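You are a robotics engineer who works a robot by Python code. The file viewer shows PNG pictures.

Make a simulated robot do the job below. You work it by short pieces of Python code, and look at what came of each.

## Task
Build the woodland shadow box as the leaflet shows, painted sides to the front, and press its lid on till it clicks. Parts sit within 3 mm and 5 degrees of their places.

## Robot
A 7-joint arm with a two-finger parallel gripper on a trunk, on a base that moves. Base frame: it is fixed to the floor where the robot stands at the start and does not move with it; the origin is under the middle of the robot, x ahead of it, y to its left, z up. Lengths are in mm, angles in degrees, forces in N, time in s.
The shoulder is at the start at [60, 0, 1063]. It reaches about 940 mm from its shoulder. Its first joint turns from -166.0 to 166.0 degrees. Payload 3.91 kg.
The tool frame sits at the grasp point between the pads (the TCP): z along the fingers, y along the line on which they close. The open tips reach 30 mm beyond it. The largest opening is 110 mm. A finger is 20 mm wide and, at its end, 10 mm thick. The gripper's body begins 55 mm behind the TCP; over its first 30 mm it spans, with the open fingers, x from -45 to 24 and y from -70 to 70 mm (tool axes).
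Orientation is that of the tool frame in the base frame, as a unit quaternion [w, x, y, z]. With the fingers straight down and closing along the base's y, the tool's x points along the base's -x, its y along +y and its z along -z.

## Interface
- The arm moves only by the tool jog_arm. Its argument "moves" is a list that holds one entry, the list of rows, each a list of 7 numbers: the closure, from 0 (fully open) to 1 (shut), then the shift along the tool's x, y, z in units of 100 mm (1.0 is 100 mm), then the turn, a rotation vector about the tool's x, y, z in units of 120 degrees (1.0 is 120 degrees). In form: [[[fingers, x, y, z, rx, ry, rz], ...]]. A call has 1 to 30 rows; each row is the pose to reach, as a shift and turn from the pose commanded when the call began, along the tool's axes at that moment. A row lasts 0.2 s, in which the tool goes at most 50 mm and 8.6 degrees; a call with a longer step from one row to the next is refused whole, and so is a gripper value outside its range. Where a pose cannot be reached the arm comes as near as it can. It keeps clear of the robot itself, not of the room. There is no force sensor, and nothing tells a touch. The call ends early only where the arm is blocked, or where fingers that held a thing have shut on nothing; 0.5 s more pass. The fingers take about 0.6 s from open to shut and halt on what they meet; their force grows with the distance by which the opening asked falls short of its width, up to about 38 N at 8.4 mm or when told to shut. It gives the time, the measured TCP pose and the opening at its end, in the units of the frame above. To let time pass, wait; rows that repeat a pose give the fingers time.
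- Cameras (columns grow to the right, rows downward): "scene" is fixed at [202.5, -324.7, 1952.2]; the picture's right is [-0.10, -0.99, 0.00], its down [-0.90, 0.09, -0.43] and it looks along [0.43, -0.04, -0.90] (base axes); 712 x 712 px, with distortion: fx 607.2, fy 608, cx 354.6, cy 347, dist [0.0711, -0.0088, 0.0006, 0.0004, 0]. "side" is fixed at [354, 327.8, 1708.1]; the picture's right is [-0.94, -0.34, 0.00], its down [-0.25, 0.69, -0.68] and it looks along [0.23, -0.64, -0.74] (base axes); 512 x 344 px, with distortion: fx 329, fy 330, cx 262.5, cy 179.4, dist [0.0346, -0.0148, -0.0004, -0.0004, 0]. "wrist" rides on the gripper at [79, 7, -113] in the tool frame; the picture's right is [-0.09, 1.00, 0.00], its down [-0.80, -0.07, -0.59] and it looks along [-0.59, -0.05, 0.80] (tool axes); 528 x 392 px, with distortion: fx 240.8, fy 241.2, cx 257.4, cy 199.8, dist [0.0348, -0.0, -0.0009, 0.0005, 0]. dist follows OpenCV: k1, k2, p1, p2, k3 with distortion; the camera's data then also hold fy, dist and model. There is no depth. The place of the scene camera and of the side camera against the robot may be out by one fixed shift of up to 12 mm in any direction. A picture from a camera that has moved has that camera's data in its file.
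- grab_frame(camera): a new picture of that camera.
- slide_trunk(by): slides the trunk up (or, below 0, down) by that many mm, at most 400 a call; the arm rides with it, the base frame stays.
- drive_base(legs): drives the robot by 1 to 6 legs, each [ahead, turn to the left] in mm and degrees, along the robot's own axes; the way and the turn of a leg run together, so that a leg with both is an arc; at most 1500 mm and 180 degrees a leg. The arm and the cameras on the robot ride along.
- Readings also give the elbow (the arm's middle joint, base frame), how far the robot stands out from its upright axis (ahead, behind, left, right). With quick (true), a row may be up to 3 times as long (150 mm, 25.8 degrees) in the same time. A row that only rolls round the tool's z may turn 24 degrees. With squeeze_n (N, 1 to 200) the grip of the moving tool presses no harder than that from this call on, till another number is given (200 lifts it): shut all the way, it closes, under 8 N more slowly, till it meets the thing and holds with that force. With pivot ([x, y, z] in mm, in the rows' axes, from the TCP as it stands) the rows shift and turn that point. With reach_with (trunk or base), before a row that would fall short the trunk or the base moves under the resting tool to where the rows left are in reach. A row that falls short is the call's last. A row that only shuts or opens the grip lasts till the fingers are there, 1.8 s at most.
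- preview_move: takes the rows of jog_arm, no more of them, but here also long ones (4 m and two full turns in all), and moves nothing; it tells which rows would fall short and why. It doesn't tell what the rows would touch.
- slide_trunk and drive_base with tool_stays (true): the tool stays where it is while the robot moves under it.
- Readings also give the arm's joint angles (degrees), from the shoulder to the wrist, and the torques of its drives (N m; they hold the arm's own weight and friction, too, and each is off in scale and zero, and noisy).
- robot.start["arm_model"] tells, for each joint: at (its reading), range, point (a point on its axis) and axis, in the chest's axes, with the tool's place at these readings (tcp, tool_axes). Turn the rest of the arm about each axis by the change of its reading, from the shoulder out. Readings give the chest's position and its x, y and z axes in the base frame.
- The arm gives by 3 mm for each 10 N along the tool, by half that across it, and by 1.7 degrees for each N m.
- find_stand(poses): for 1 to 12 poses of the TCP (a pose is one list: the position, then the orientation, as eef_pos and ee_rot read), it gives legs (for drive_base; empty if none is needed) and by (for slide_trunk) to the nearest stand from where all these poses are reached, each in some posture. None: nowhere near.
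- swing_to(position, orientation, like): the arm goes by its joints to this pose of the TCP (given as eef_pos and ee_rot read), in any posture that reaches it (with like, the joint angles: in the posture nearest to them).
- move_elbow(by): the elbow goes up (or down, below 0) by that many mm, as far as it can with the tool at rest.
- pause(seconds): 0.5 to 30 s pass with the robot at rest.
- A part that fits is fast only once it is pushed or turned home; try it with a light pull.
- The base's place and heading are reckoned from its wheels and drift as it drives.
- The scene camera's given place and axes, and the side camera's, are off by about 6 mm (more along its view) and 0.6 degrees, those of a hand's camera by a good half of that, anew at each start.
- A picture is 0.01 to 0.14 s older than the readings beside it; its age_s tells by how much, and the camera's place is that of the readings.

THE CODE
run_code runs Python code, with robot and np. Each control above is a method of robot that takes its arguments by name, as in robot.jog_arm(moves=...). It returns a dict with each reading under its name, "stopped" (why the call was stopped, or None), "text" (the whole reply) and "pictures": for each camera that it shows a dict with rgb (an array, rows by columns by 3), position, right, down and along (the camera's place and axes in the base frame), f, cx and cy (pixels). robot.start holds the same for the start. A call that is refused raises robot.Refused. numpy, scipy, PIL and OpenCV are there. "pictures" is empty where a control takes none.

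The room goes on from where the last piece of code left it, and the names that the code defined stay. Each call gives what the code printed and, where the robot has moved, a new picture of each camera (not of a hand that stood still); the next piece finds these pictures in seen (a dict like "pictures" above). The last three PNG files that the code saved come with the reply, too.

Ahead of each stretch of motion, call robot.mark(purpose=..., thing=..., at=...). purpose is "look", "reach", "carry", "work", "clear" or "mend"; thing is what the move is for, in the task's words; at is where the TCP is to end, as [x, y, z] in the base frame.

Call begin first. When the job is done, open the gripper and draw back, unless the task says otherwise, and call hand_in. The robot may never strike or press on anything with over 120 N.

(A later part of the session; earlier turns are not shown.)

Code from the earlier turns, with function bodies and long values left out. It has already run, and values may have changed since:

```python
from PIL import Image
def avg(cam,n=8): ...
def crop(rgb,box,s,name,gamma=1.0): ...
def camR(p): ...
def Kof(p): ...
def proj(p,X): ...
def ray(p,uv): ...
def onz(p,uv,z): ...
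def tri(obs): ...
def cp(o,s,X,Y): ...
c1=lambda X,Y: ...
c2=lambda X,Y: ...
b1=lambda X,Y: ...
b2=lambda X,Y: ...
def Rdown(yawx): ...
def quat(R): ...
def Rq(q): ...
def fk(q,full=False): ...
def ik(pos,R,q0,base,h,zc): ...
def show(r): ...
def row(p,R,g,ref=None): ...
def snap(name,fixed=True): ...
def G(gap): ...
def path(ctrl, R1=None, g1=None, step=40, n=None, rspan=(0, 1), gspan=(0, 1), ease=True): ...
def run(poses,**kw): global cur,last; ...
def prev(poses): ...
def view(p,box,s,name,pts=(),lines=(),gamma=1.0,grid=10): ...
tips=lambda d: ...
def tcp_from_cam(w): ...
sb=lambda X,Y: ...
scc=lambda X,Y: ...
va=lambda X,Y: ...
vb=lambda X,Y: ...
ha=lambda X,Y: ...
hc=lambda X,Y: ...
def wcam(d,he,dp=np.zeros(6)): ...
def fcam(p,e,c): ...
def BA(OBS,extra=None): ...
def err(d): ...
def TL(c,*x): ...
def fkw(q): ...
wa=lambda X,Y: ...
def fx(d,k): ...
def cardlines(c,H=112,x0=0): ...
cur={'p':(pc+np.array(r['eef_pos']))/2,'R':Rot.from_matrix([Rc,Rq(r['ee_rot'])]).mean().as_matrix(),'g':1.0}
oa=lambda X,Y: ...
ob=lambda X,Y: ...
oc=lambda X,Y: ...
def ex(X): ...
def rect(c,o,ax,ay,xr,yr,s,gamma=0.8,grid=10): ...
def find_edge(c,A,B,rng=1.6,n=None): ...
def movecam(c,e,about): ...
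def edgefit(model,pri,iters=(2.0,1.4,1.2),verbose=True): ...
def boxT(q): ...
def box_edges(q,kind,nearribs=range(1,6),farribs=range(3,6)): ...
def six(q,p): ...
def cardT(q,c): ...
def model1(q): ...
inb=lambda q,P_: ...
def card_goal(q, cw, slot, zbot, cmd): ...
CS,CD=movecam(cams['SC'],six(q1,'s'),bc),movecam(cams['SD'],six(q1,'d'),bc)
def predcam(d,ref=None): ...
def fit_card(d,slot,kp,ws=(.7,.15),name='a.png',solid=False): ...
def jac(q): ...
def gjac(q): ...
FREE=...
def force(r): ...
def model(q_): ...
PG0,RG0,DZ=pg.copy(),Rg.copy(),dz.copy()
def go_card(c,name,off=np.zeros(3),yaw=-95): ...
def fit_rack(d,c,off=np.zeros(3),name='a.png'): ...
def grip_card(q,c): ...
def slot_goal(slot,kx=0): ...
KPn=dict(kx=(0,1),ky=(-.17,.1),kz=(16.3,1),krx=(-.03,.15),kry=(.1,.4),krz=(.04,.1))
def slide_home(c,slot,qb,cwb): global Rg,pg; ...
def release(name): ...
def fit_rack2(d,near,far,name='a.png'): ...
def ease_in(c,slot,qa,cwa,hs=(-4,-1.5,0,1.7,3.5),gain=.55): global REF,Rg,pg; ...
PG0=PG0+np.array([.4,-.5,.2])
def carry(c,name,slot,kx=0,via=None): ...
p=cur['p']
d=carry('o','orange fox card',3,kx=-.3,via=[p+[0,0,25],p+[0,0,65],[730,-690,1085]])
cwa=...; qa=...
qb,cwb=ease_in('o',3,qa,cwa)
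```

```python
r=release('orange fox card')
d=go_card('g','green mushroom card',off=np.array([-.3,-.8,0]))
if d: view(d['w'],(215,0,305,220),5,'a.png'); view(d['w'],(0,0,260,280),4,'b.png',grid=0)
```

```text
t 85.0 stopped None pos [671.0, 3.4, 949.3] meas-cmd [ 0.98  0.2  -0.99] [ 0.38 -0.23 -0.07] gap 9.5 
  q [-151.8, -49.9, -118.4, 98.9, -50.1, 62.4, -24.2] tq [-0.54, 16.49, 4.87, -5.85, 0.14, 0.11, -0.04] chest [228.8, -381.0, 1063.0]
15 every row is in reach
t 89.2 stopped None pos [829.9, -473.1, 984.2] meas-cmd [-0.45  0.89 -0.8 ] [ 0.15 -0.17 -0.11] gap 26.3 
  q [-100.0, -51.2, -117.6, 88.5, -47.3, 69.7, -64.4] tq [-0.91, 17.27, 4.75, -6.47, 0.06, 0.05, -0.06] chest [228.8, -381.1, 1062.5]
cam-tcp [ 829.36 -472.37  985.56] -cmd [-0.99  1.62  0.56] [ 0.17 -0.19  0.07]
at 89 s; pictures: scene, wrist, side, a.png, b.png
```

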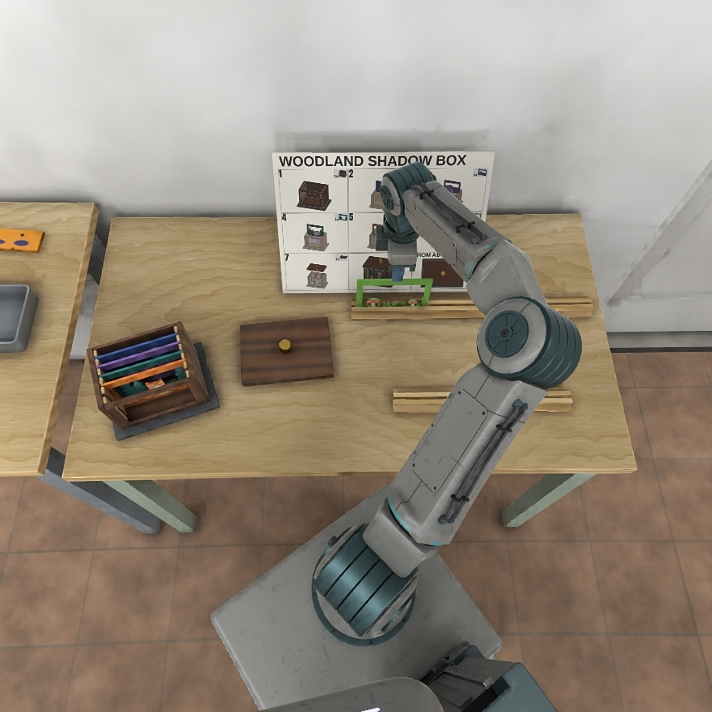

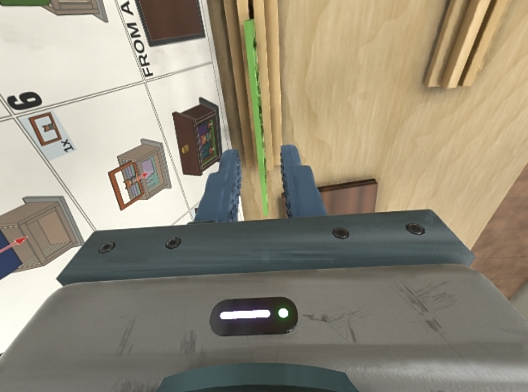

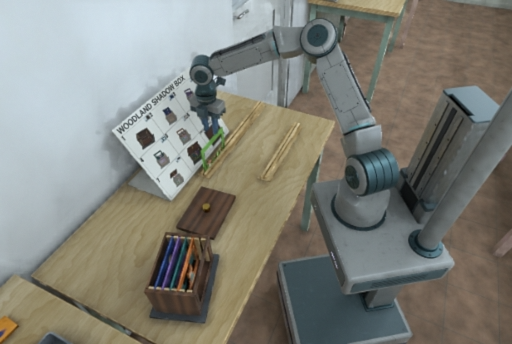

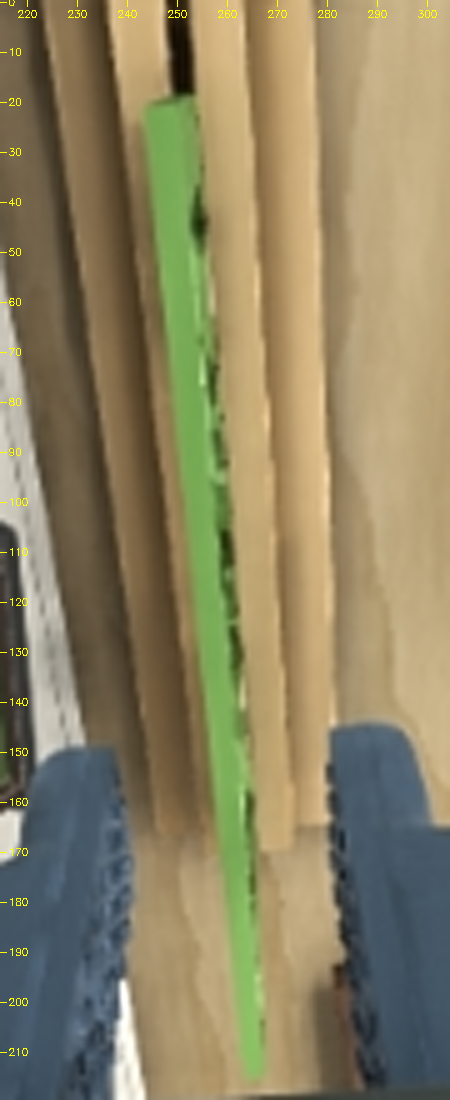

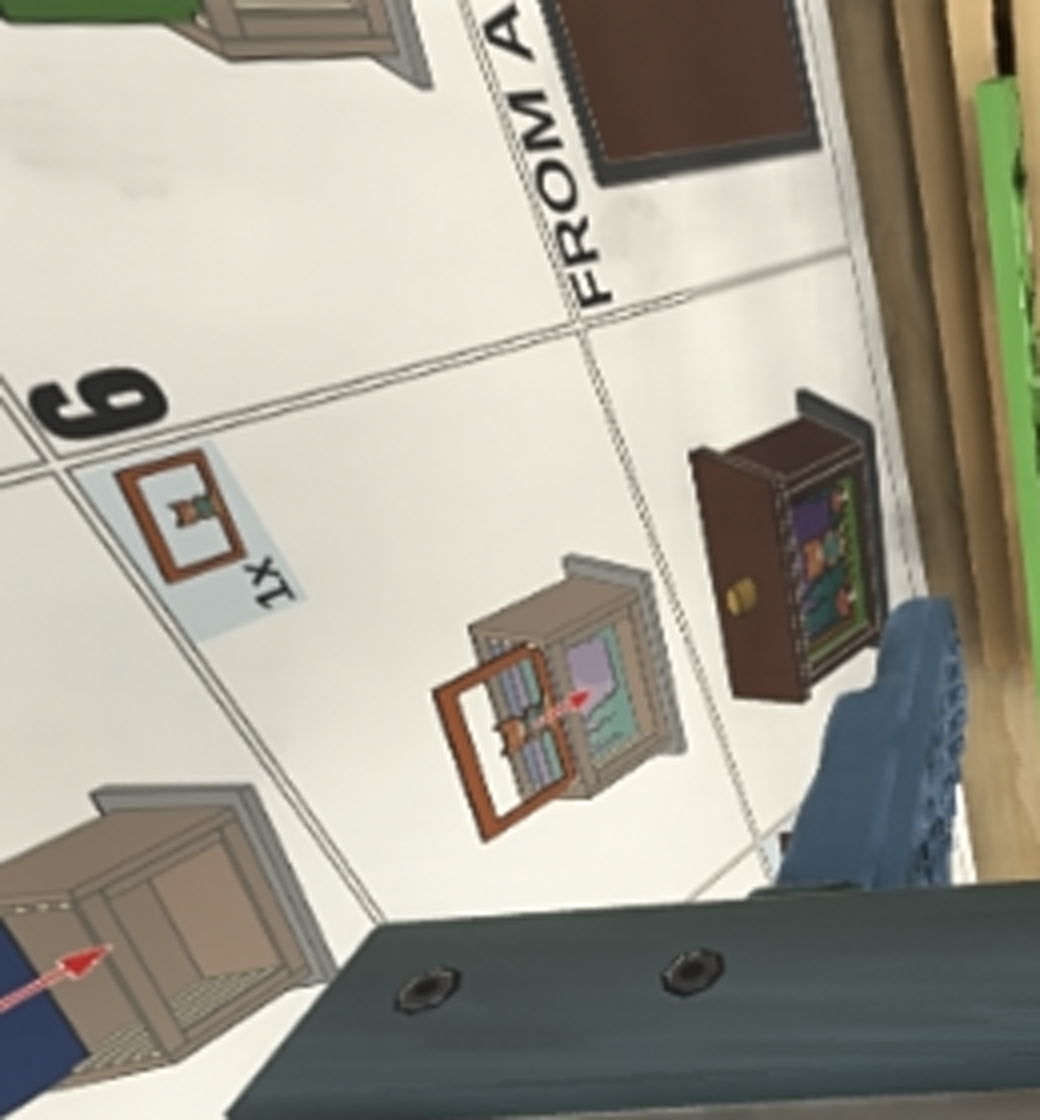

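```python
qk=fit_rack2(d,(143,105),(245,1081),name='b.png')
if abs(qk['kx'])<3 and abs(qk['ky'])<3 and abs(qk['kz']-61.5)<2.5:
    qk['ky']*=.7
    r=grip_card(qk,'g')
```

```text
edges 10 rms px 0.05
[-1.12 -1.25 61.93 -0.3 ] {'kx': -0.7, 'ky': -1.37, 'kz': 62.09, 'kry': 0.2, 'krz': -0.3}
t 90.9 stopped None pos [831.6, -472.8, 938.0] meas-cmd [ 0.24  0.57 -1.21] [ 0.2   0.07 -0.24] gap 2.7 
  q [-101.2, -54.9, -120.1, 89.8, -50.7, 65.9, -62.6] tq [-0.8, 17.97, 5.17, -6.47, 0.0, -0.02, -0.03] chest [228.8, -381.0, 1062.5]
extra torque [-0.41 -0.37  0.03 -0.84 -0.12 -0.04 -0.01] force by hand (base) [ 2.04 -0.4  -0.38] tool [ 0.23 -2.07  0.38]
cam-tcp [ 832.19 -473.16  939.23] -cmd [0.83 0.21 0.02] [ 0.3  -0.   -0.32]
at 91 s; pictures: scene, wrist, side, b.png, a.png
```

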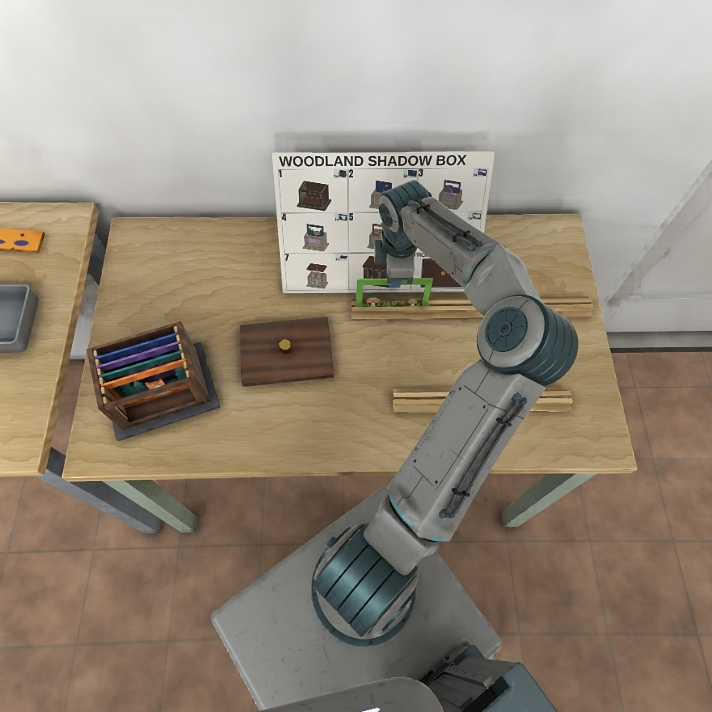

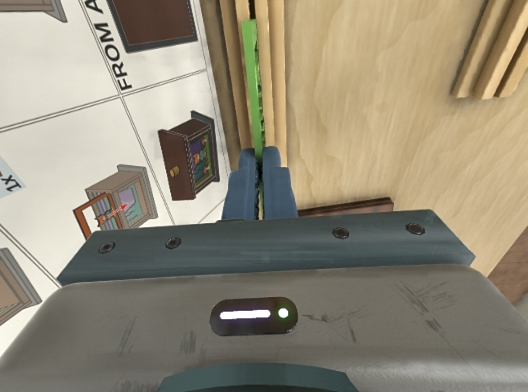

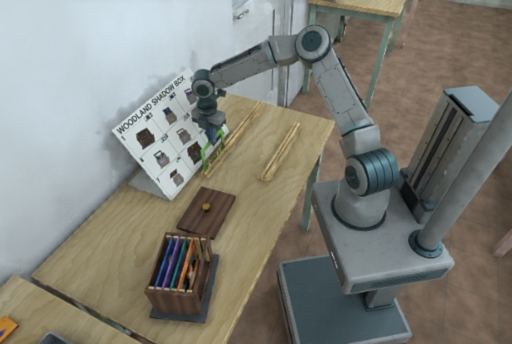

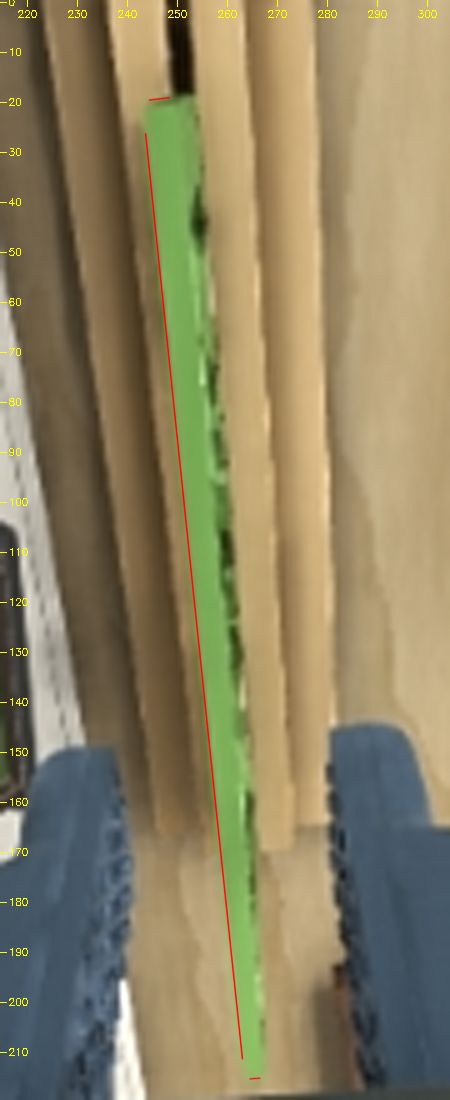

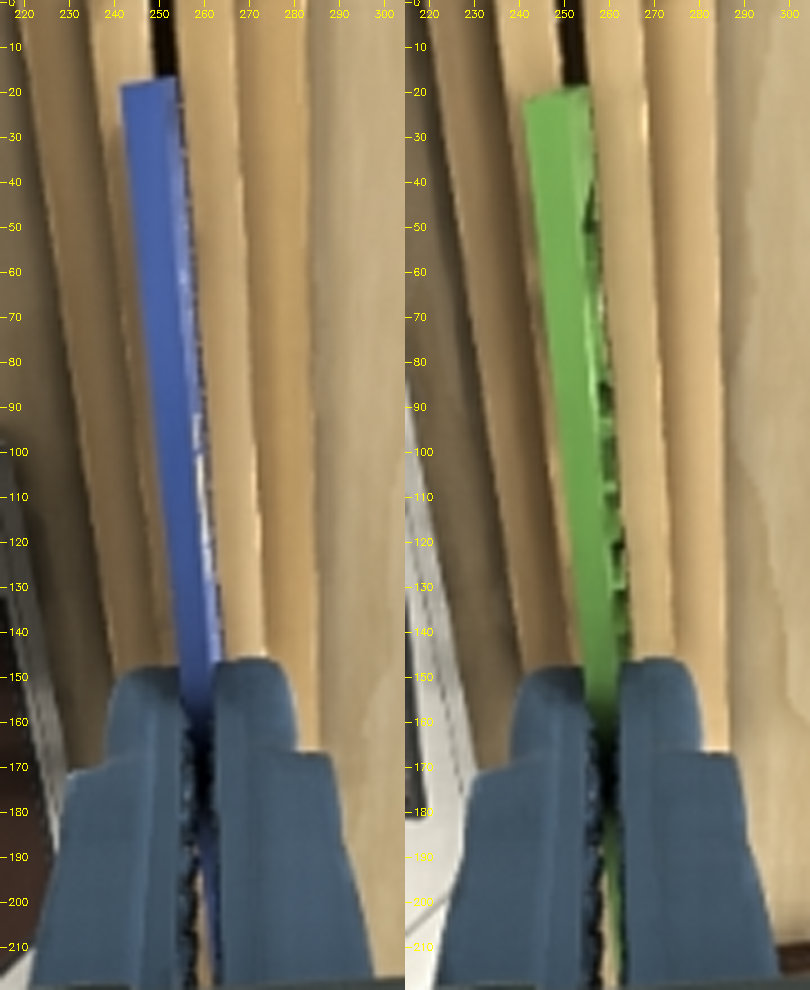

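```python
p=cur['p']; PG0=PG0+np.array([-.2,-.2,0])
d=carry('g','green mushroom card',4,kx=-1.3,via=[p+[0,0,30],p+[0,0,80],[785,-385,1100]])
if d: qa,cwa=fit_card(d,4,dict(KPn,kx=(-1.3,.7),kz=(16.8,1)),ws=(1.2,.25))
```

```text
15 every row is in reach
t 94.4 stopped None pos [652.4, -0.2, 1076.1] meas-cmd [0.27 1.71 1.95] [-0.01 -0.08 -0.23] gap 2.7 
  q [-147.7, -39.6, -110.3, 93.8, -38.6, 74.2, -30.1] tq [-0.51, 14.77, 4.5, -6.99, 0.17, 0.0, -0.06] chest [228.6, -381.1, 1062.9]
cam-tcp [ 650.61   -2.38 1075.59] -cmd [-1.53 -0.46  1.44] [-0.08 -0.   -0.12]
edges 83 rms px 0.41
{'kx': -1.14, 'ky': -0.11, 'kz': 14.76, 'krx': -0.86, 'kry': 0.08, 'krz': 0.03, 'w0': 0.46, 'w1': 0.39, 'w2': 1.88, 'w3': -0.14, 'w4': 0.56, 'w5': 0.05}
[  -0.43   -1.12 -127.3 ]
[  -0.43   -1.11 -127.64]
[ -0.68   2.06 -12.38]
[ -0.68   2.07 -12.72]
at 94 s; pictures: scene, wrist, side, a.png, b.png
```

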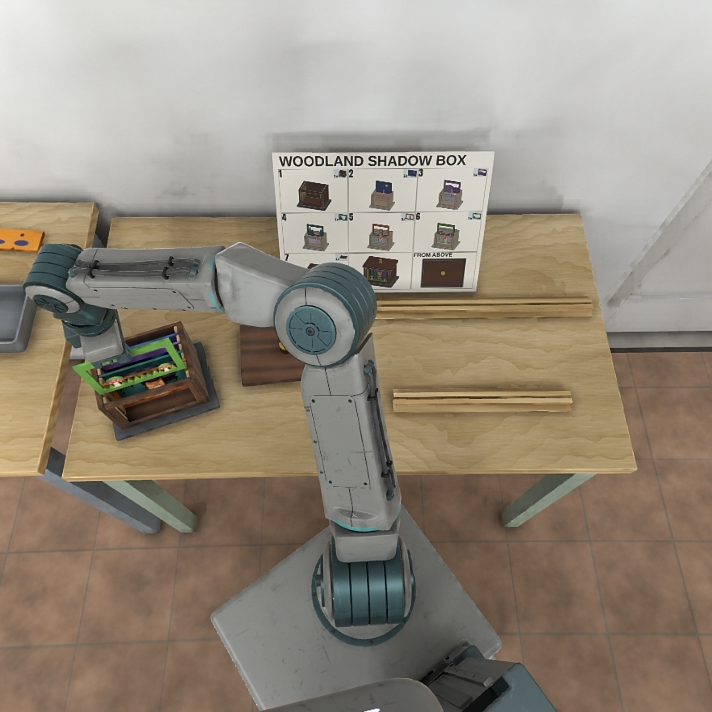

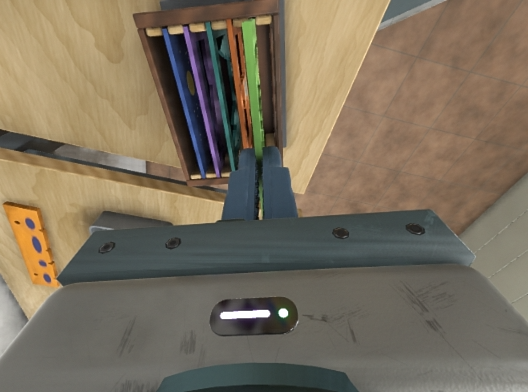

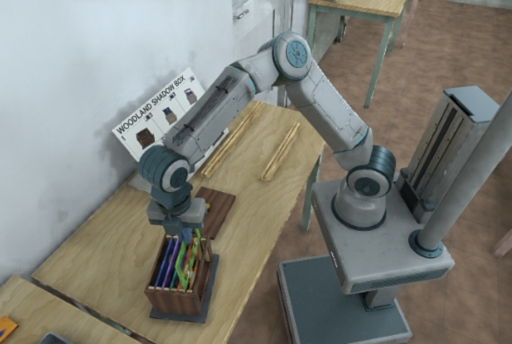

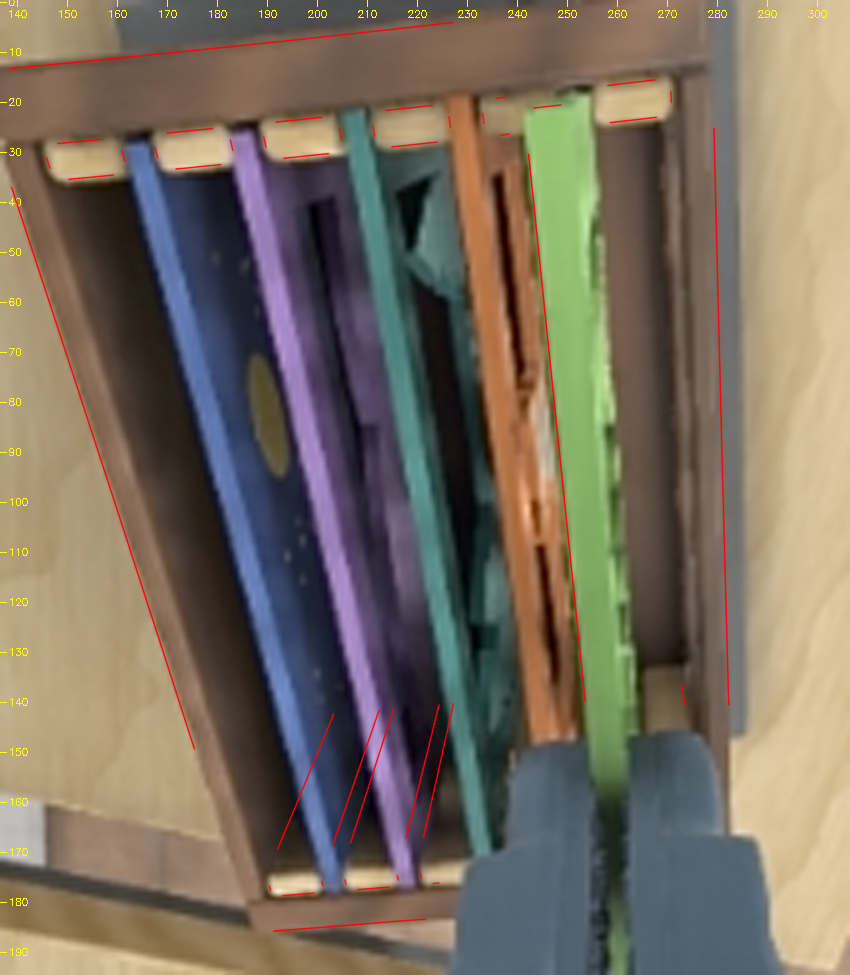

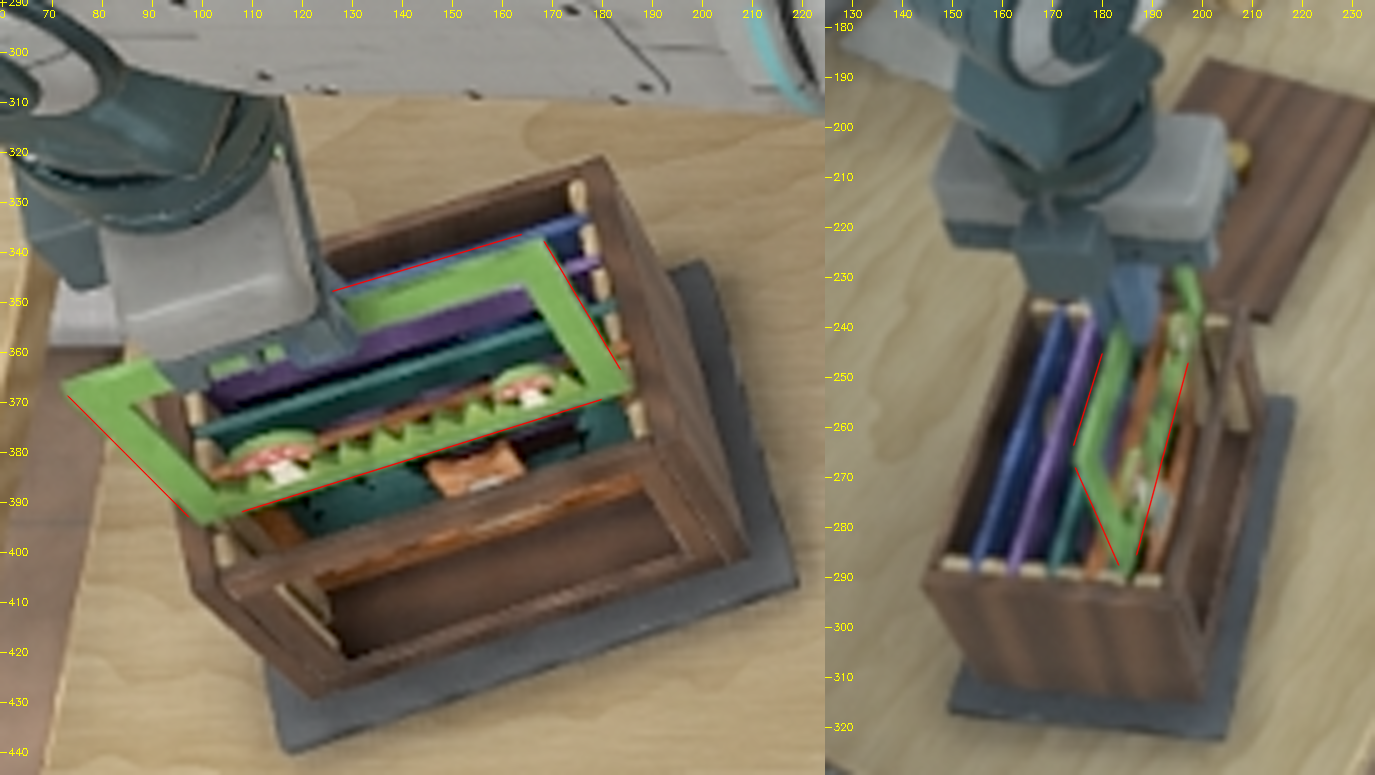

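```python
_fit_card=fit_card
def greenify(d):
    o=dict(d)
    for k in('sc','sd'):
        a=d[k]['rgb']; g=np.clip((a[...,1]-.5*(a[...,0]+a[...,2]))*2.5,0,255); o[k]=dict(d[k],rgb=np.dstack([g]*3))
    return o
fit_card=lambda d,*a,**k:_fit_card(greenify(d),*a,**k)
qa,cwa=fit_card(d,4,dict(KPn,kx=(-1.2,.5),kz=(16.5,.7),krx=(-.1,.1)),ws=(1.2,.15))
```

```text
edges 85 rms px 0.4
{'kx': -1.15, 'ky': -0.24, 'kz': 17.6, 'krx': -0.09, 'kry': 0.23, 'krz': 0.03, 'w0': -1.0, 'w1': -0.01, 'w2': 1.0, 'w3': 0.04, 'w4': -0.01, 'w5': 0.05}
[  -0.42    0.12 -123.75]
[  -0.42    0.12 -123.77]
[-0.44  0.56 -8.78]
[-0.44  0.56 -8.81]
at 94 s; pictures: a.png, b.png
```

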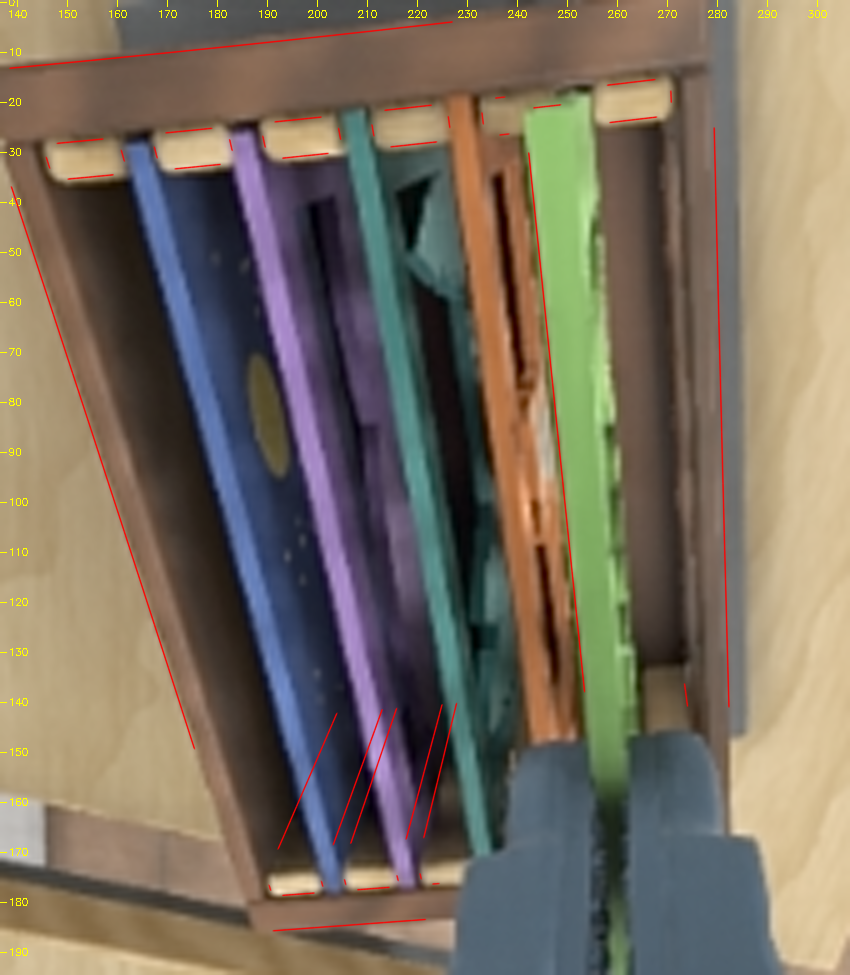

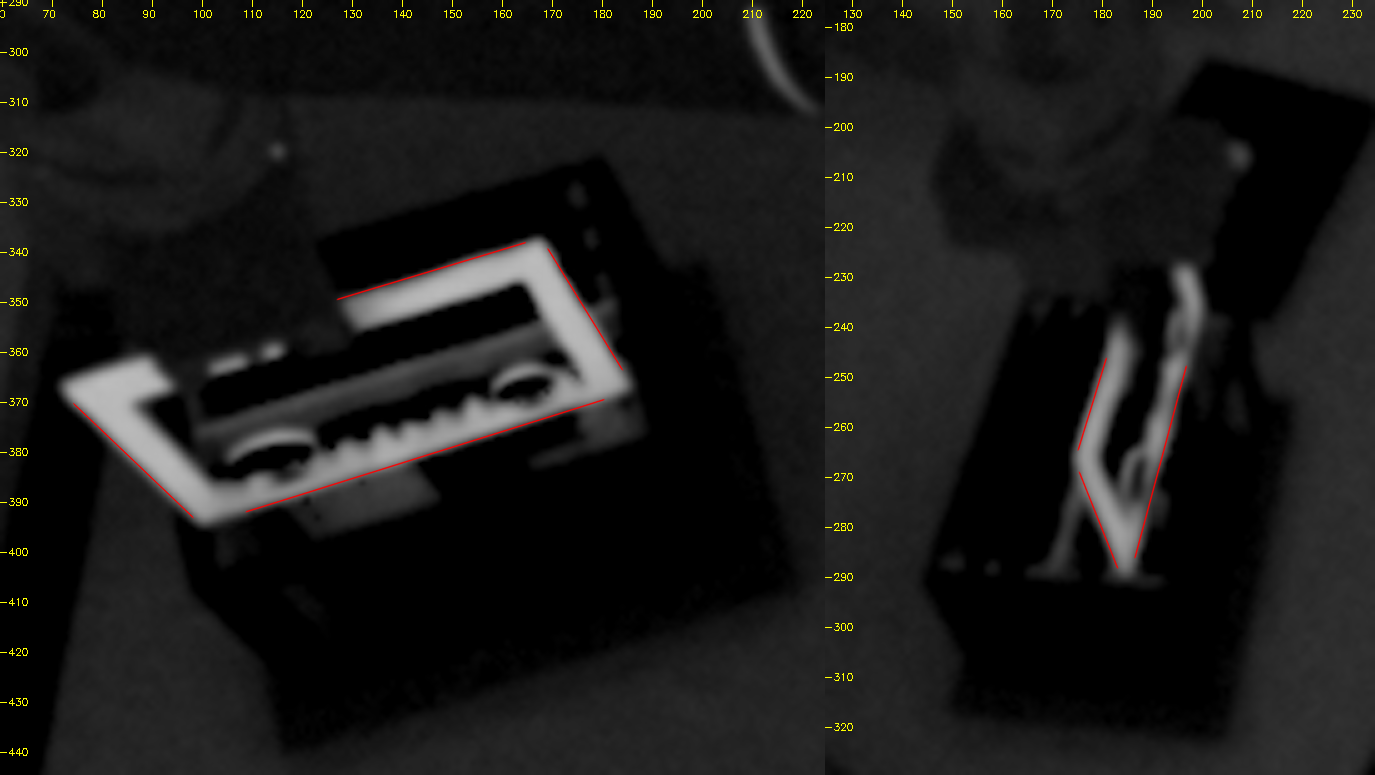

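```python
qb,cwb=ease_in('g',4,qa,cwa)
```

```text
goal [ 652.35   -2.33 1065.35] [ 652.11   -1.76 1067.47] [-0.06 -0.24  0.  ]
t 95.9 stopped None pos [652.4, -1.3, 1062.9] meas-cmd [0.15 0.77 0.09] [-0.01  0.12 -0.23] gap 2.7 
  q [-148.3, -39.6, -112.0, 94.8, -38.6, 72.3, -30.2] tq [-0.36, 14.39, 4.14, -7.46, 0.08, 0.08, -0.05] chest [228.3, -380.4, 1061.2]
extra torque [ 0.04 -0.32 -0.23 -0.41 -0.05  0.06 -0.02] force by hand (base) [ 0.88  0.22 -0.04] tool [ 0.   -0.9   0.05]
cam-tcp [ 653.29   -2.22 1064.  ] -cmd [ 1.04 -0.15  1.19] [-0.07  0.1  -0.11]
edges 80 rms px 0.36
{'kx': -1.33, 'ky': -0.26, 'kz': 17.58, 'krx': -0.15, 'kry': 0.11, 'krz': -0.0, 'w0': 0.38, 'w1': -0.45, 'w2': -0.9, 'w3': -0.06, 'w4': 0.1, 'w5': 0.0}
[   0.05   -0.21 -111.34]
[   0.05   -0.12 -111.72]
[-0.24  0.34  3.62]
[-0.23  0.43  3.25]
at 96 s; pictures: scene, wrist, side, a.png, b.png
```

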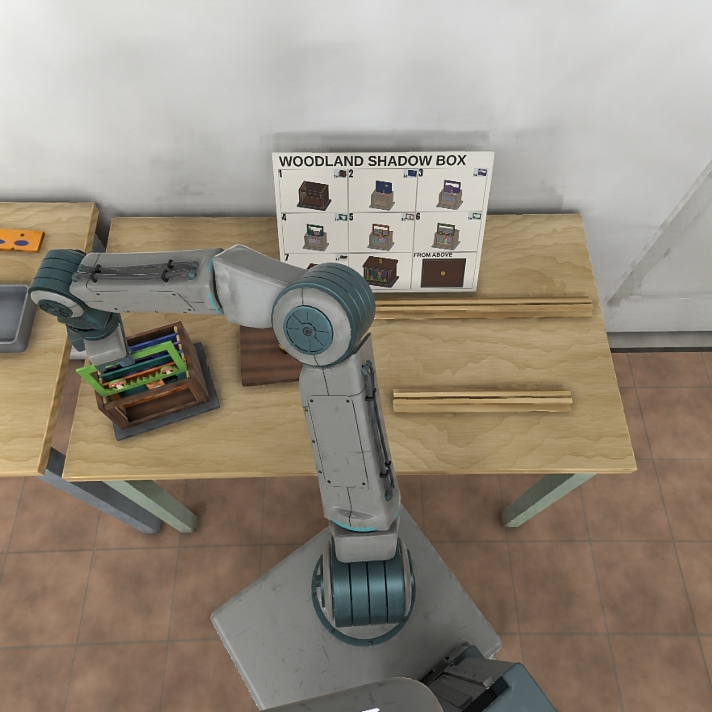

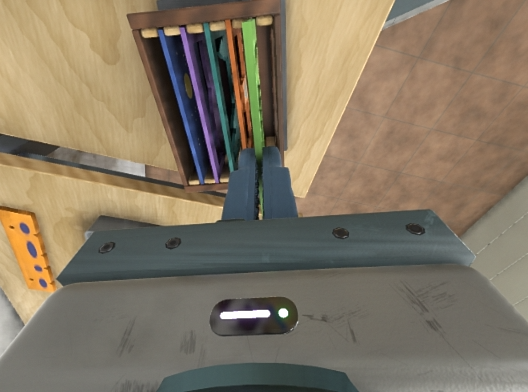

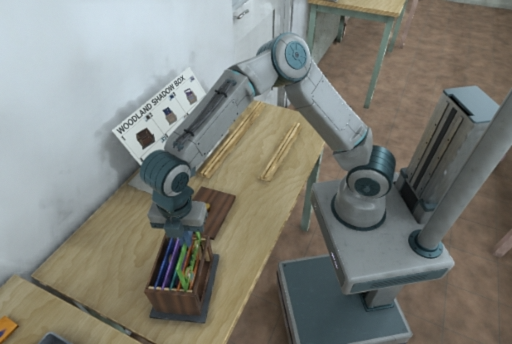

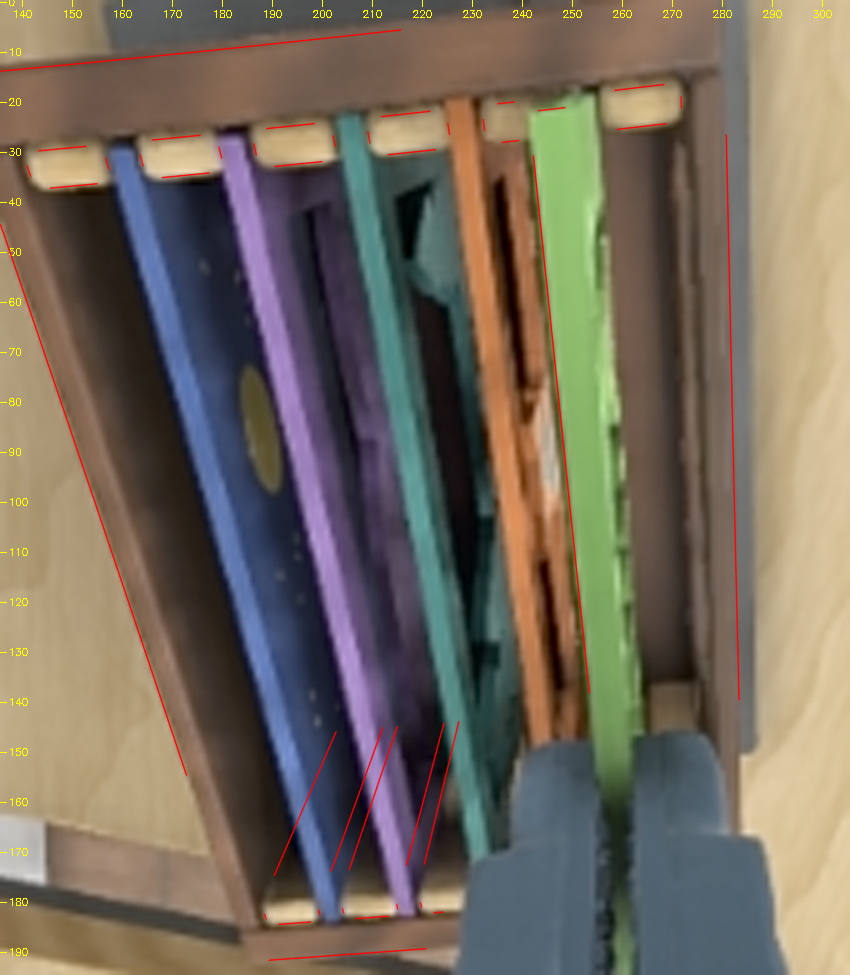

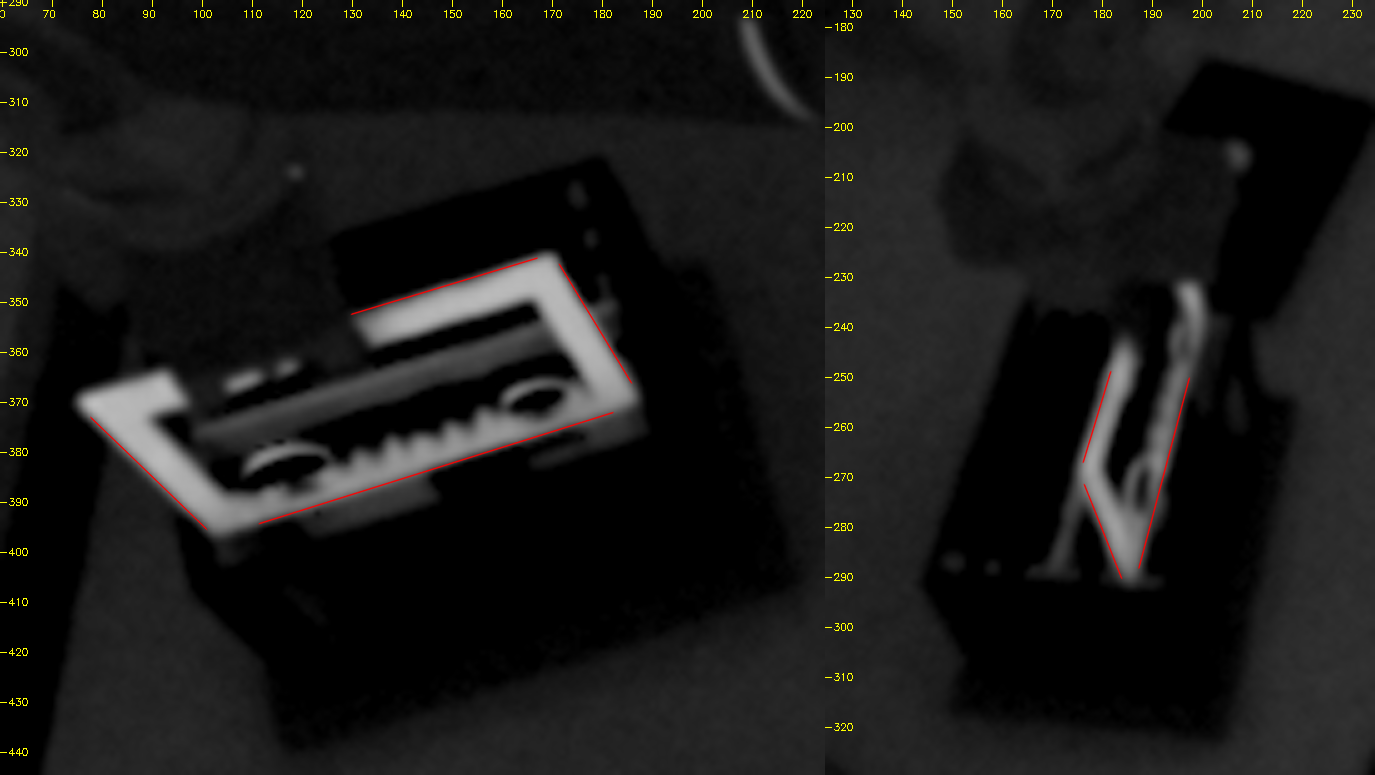

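```python
r=slide_home('g',4,qb,cwb); fit_card=_fit_card
```

```text
t 99.2 stopped None pos [651.7, -2.4, 950.8] meas-cmd [-0.8   0.09  1.52] [ 0.22 -0.06 -0.05] gap 2.7 
  q [-150.7, -48.5, -117.2, 102.4, -49.9, 61.2, -22.2] tq [1.08, 14.84, 4.05, -5.44, -0.06, 0.37, -0.04] chest [228.2, -380.4, 1061.2]
extra torque [ 1.48 -1.2  -0.81  0.23 -0.19  0.35 -0.01] force by hand (base) [ 0.95 -1.48 -1.75] tool [ 1.66 -0.54  1.76]
cam-tcp [654.14  -3.12 951.59] -cmd [ 1.63 -0.63  2.3 ] [ 0.15 -0.11 -0.23]
at 99 s; pictures: scene, wrist, side, a.png, b.png
```

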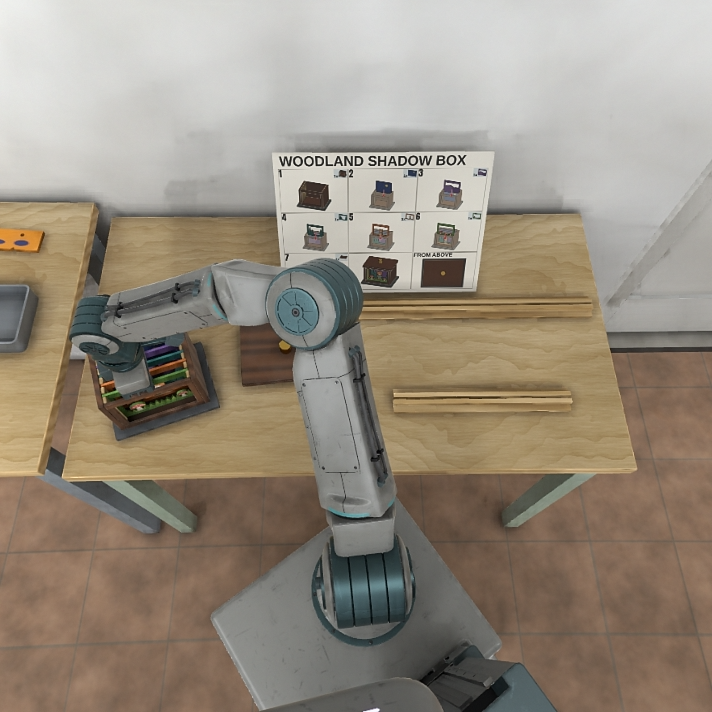

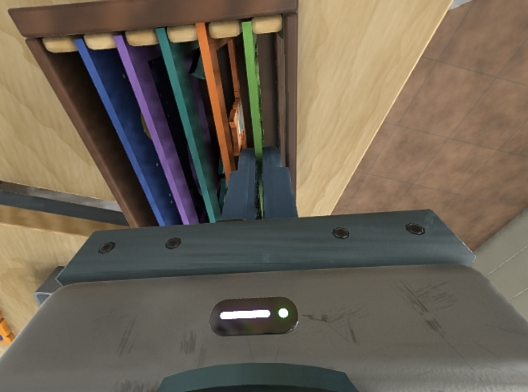

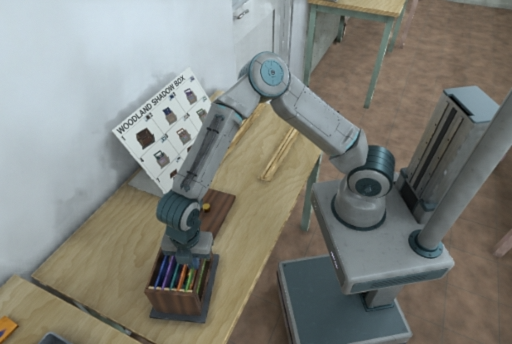

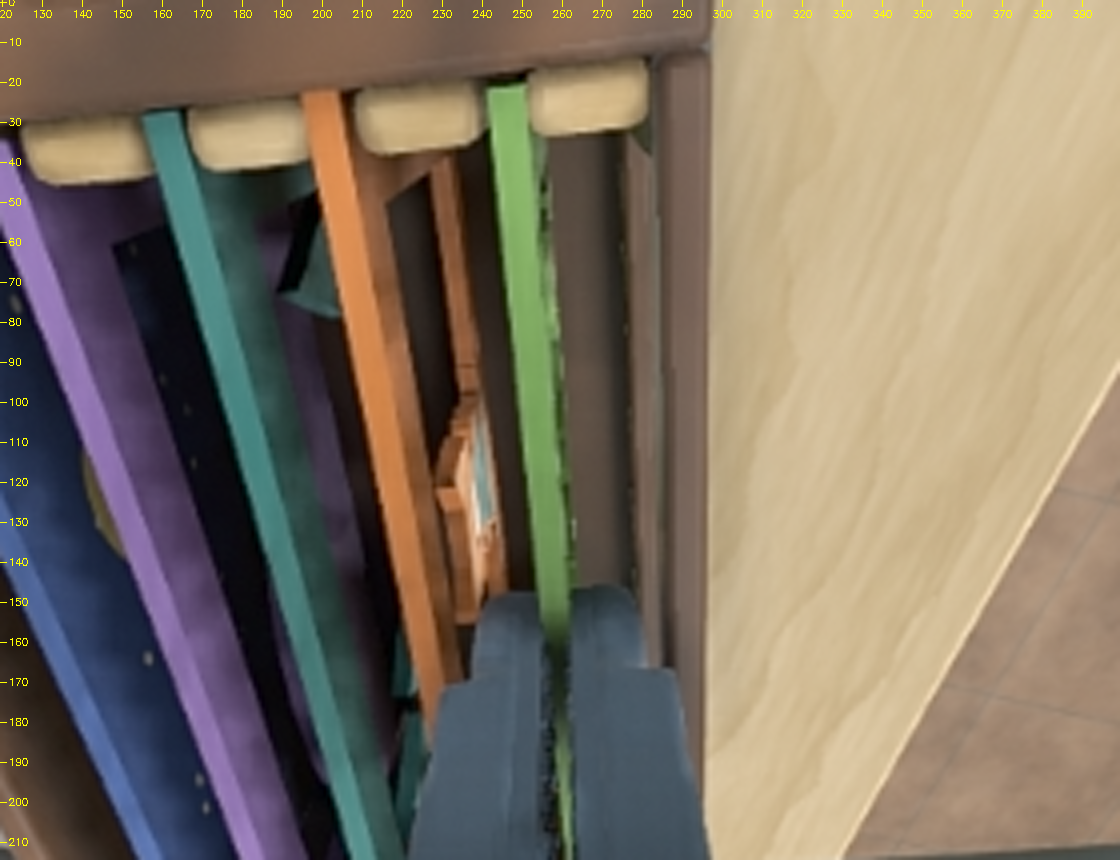

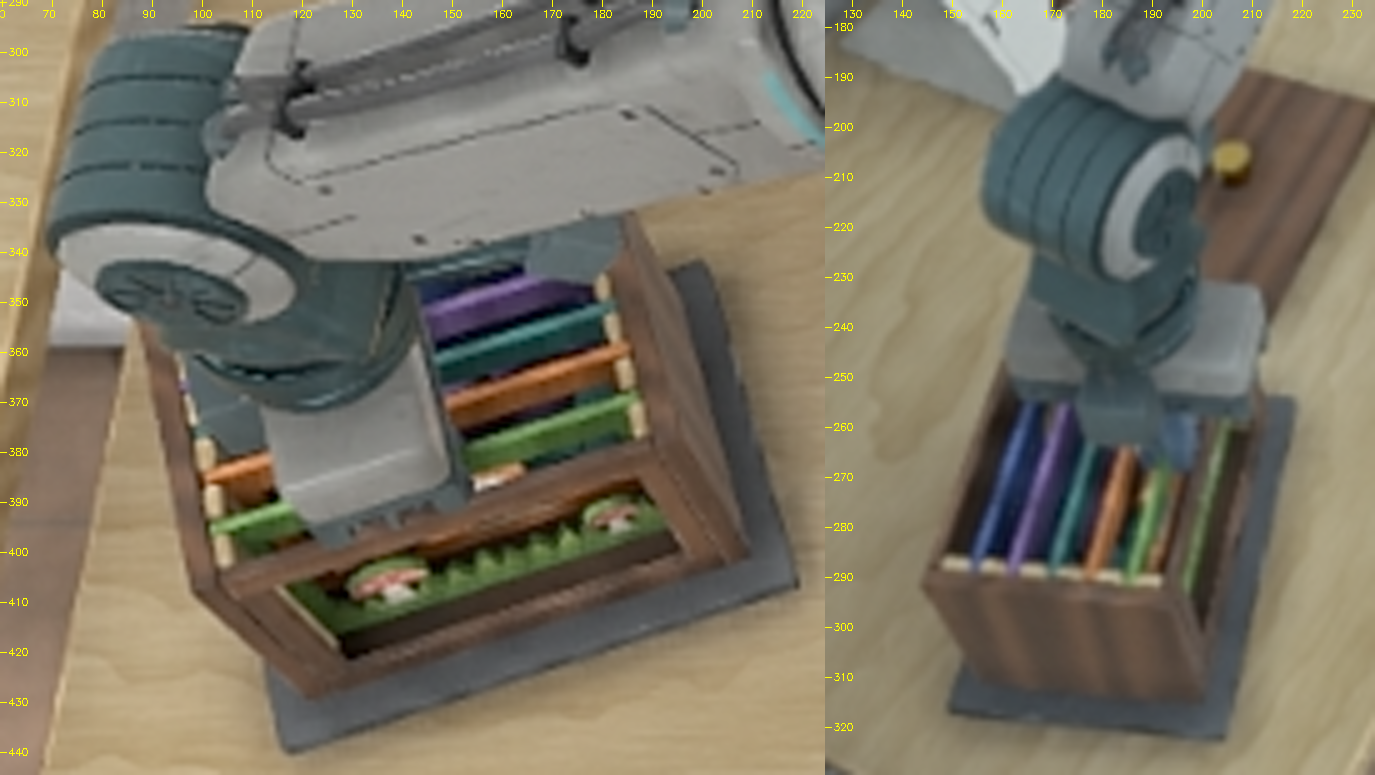

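```python
r=release('green mushroom card')
p=cur['p']; t=np.array([751.5,-244.8,908])
ps=path([p+[0,0,30],p+[0,0,70],(748,-238,1015),t],Rdown(-89.1),G(44),step=42,rspan=(.15,.85),gspan=(.25,.6))
tx=robot.preview_move(moves=[[row(*x) for x in ps+[(t-[0,0,h],Rdown(-89.1),G(44)) for h in(30,63)]]])['text']; print(tx)
print([(x[0].round().tolist()) for x in ps])
if 'every row is in reach' in tx:
    robot.mark(purpose='reach',thing='lid',at=[752,-244,845])
    r=run(ps); d=snap('l_hover'); err(d); FREE.append((r['joint angles'],r['joint torques']))
    view(d['w'],(130,0,400,220),5,'a.png',gamma=.8)
    a=view(dict(CS,rgb=d['sc']['rgb']),(60,290,225,445),5,None,gamma=.8); b=view(dict(CD,rgb=d['sd']['rgb']),(125,175,235,330),5,None,gamma=.8); Image.fromarray(np.hstack([a,b])).save('b.png')
```

```text
t 99.8 stopped None pos [651.6, -2.4, 949.6] meas-cmd [-0.9   0.09  0.32] [ 0.13  0.01 -0.06] gap 9.4 
  q [-150.6, -48.6, -117.2, 102.5, -49.9, 61.1, -22.3] tq [-1.02, 16.16, 4.64, -5.47, 0.05, 0.02, -0.01] chest [228.3, -380.4, 1061.1]
every row is in reach
[[653.0, -2.0, 963.0], [653.0, -2.0, 991.0], [663.0, -29.0, 1013.0], [679.0, -68.0, 1017.0], [695.0, -107.0, 1017.0], [710.0, -145.0, 1015.0], [726.0, -183.0, 1006.0], [739.0, -216.0, 984.0], [748.0, -237.0, 949.0], [751.0, -243.0, 922.0], [752.0, -245.0, 908.0]]
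t 102.5 stopped None pos [752.4, -245.0, 907.5] meas-cmd [ 0.9 -0.2 -0.5] [ 0.08 -0.08  0.23] gap 43.5 
  q [-119.5, -50.0, -119.5, 108.9, -54.0, 55.5, -35.1] tq [-1.58, 15.46, 4.44, -4.71, 0.04, -0.01, 0.03] chest [228.3, -380.5, 1061.2]
cam-tcp [ 752.76 -245.15  907.58] -cmd [ 1.26 -0.35 -0.42] [-0.01 -0.09  0.09]
at 103 s; pictures: scene, wrist, side, a.png, b.png
```

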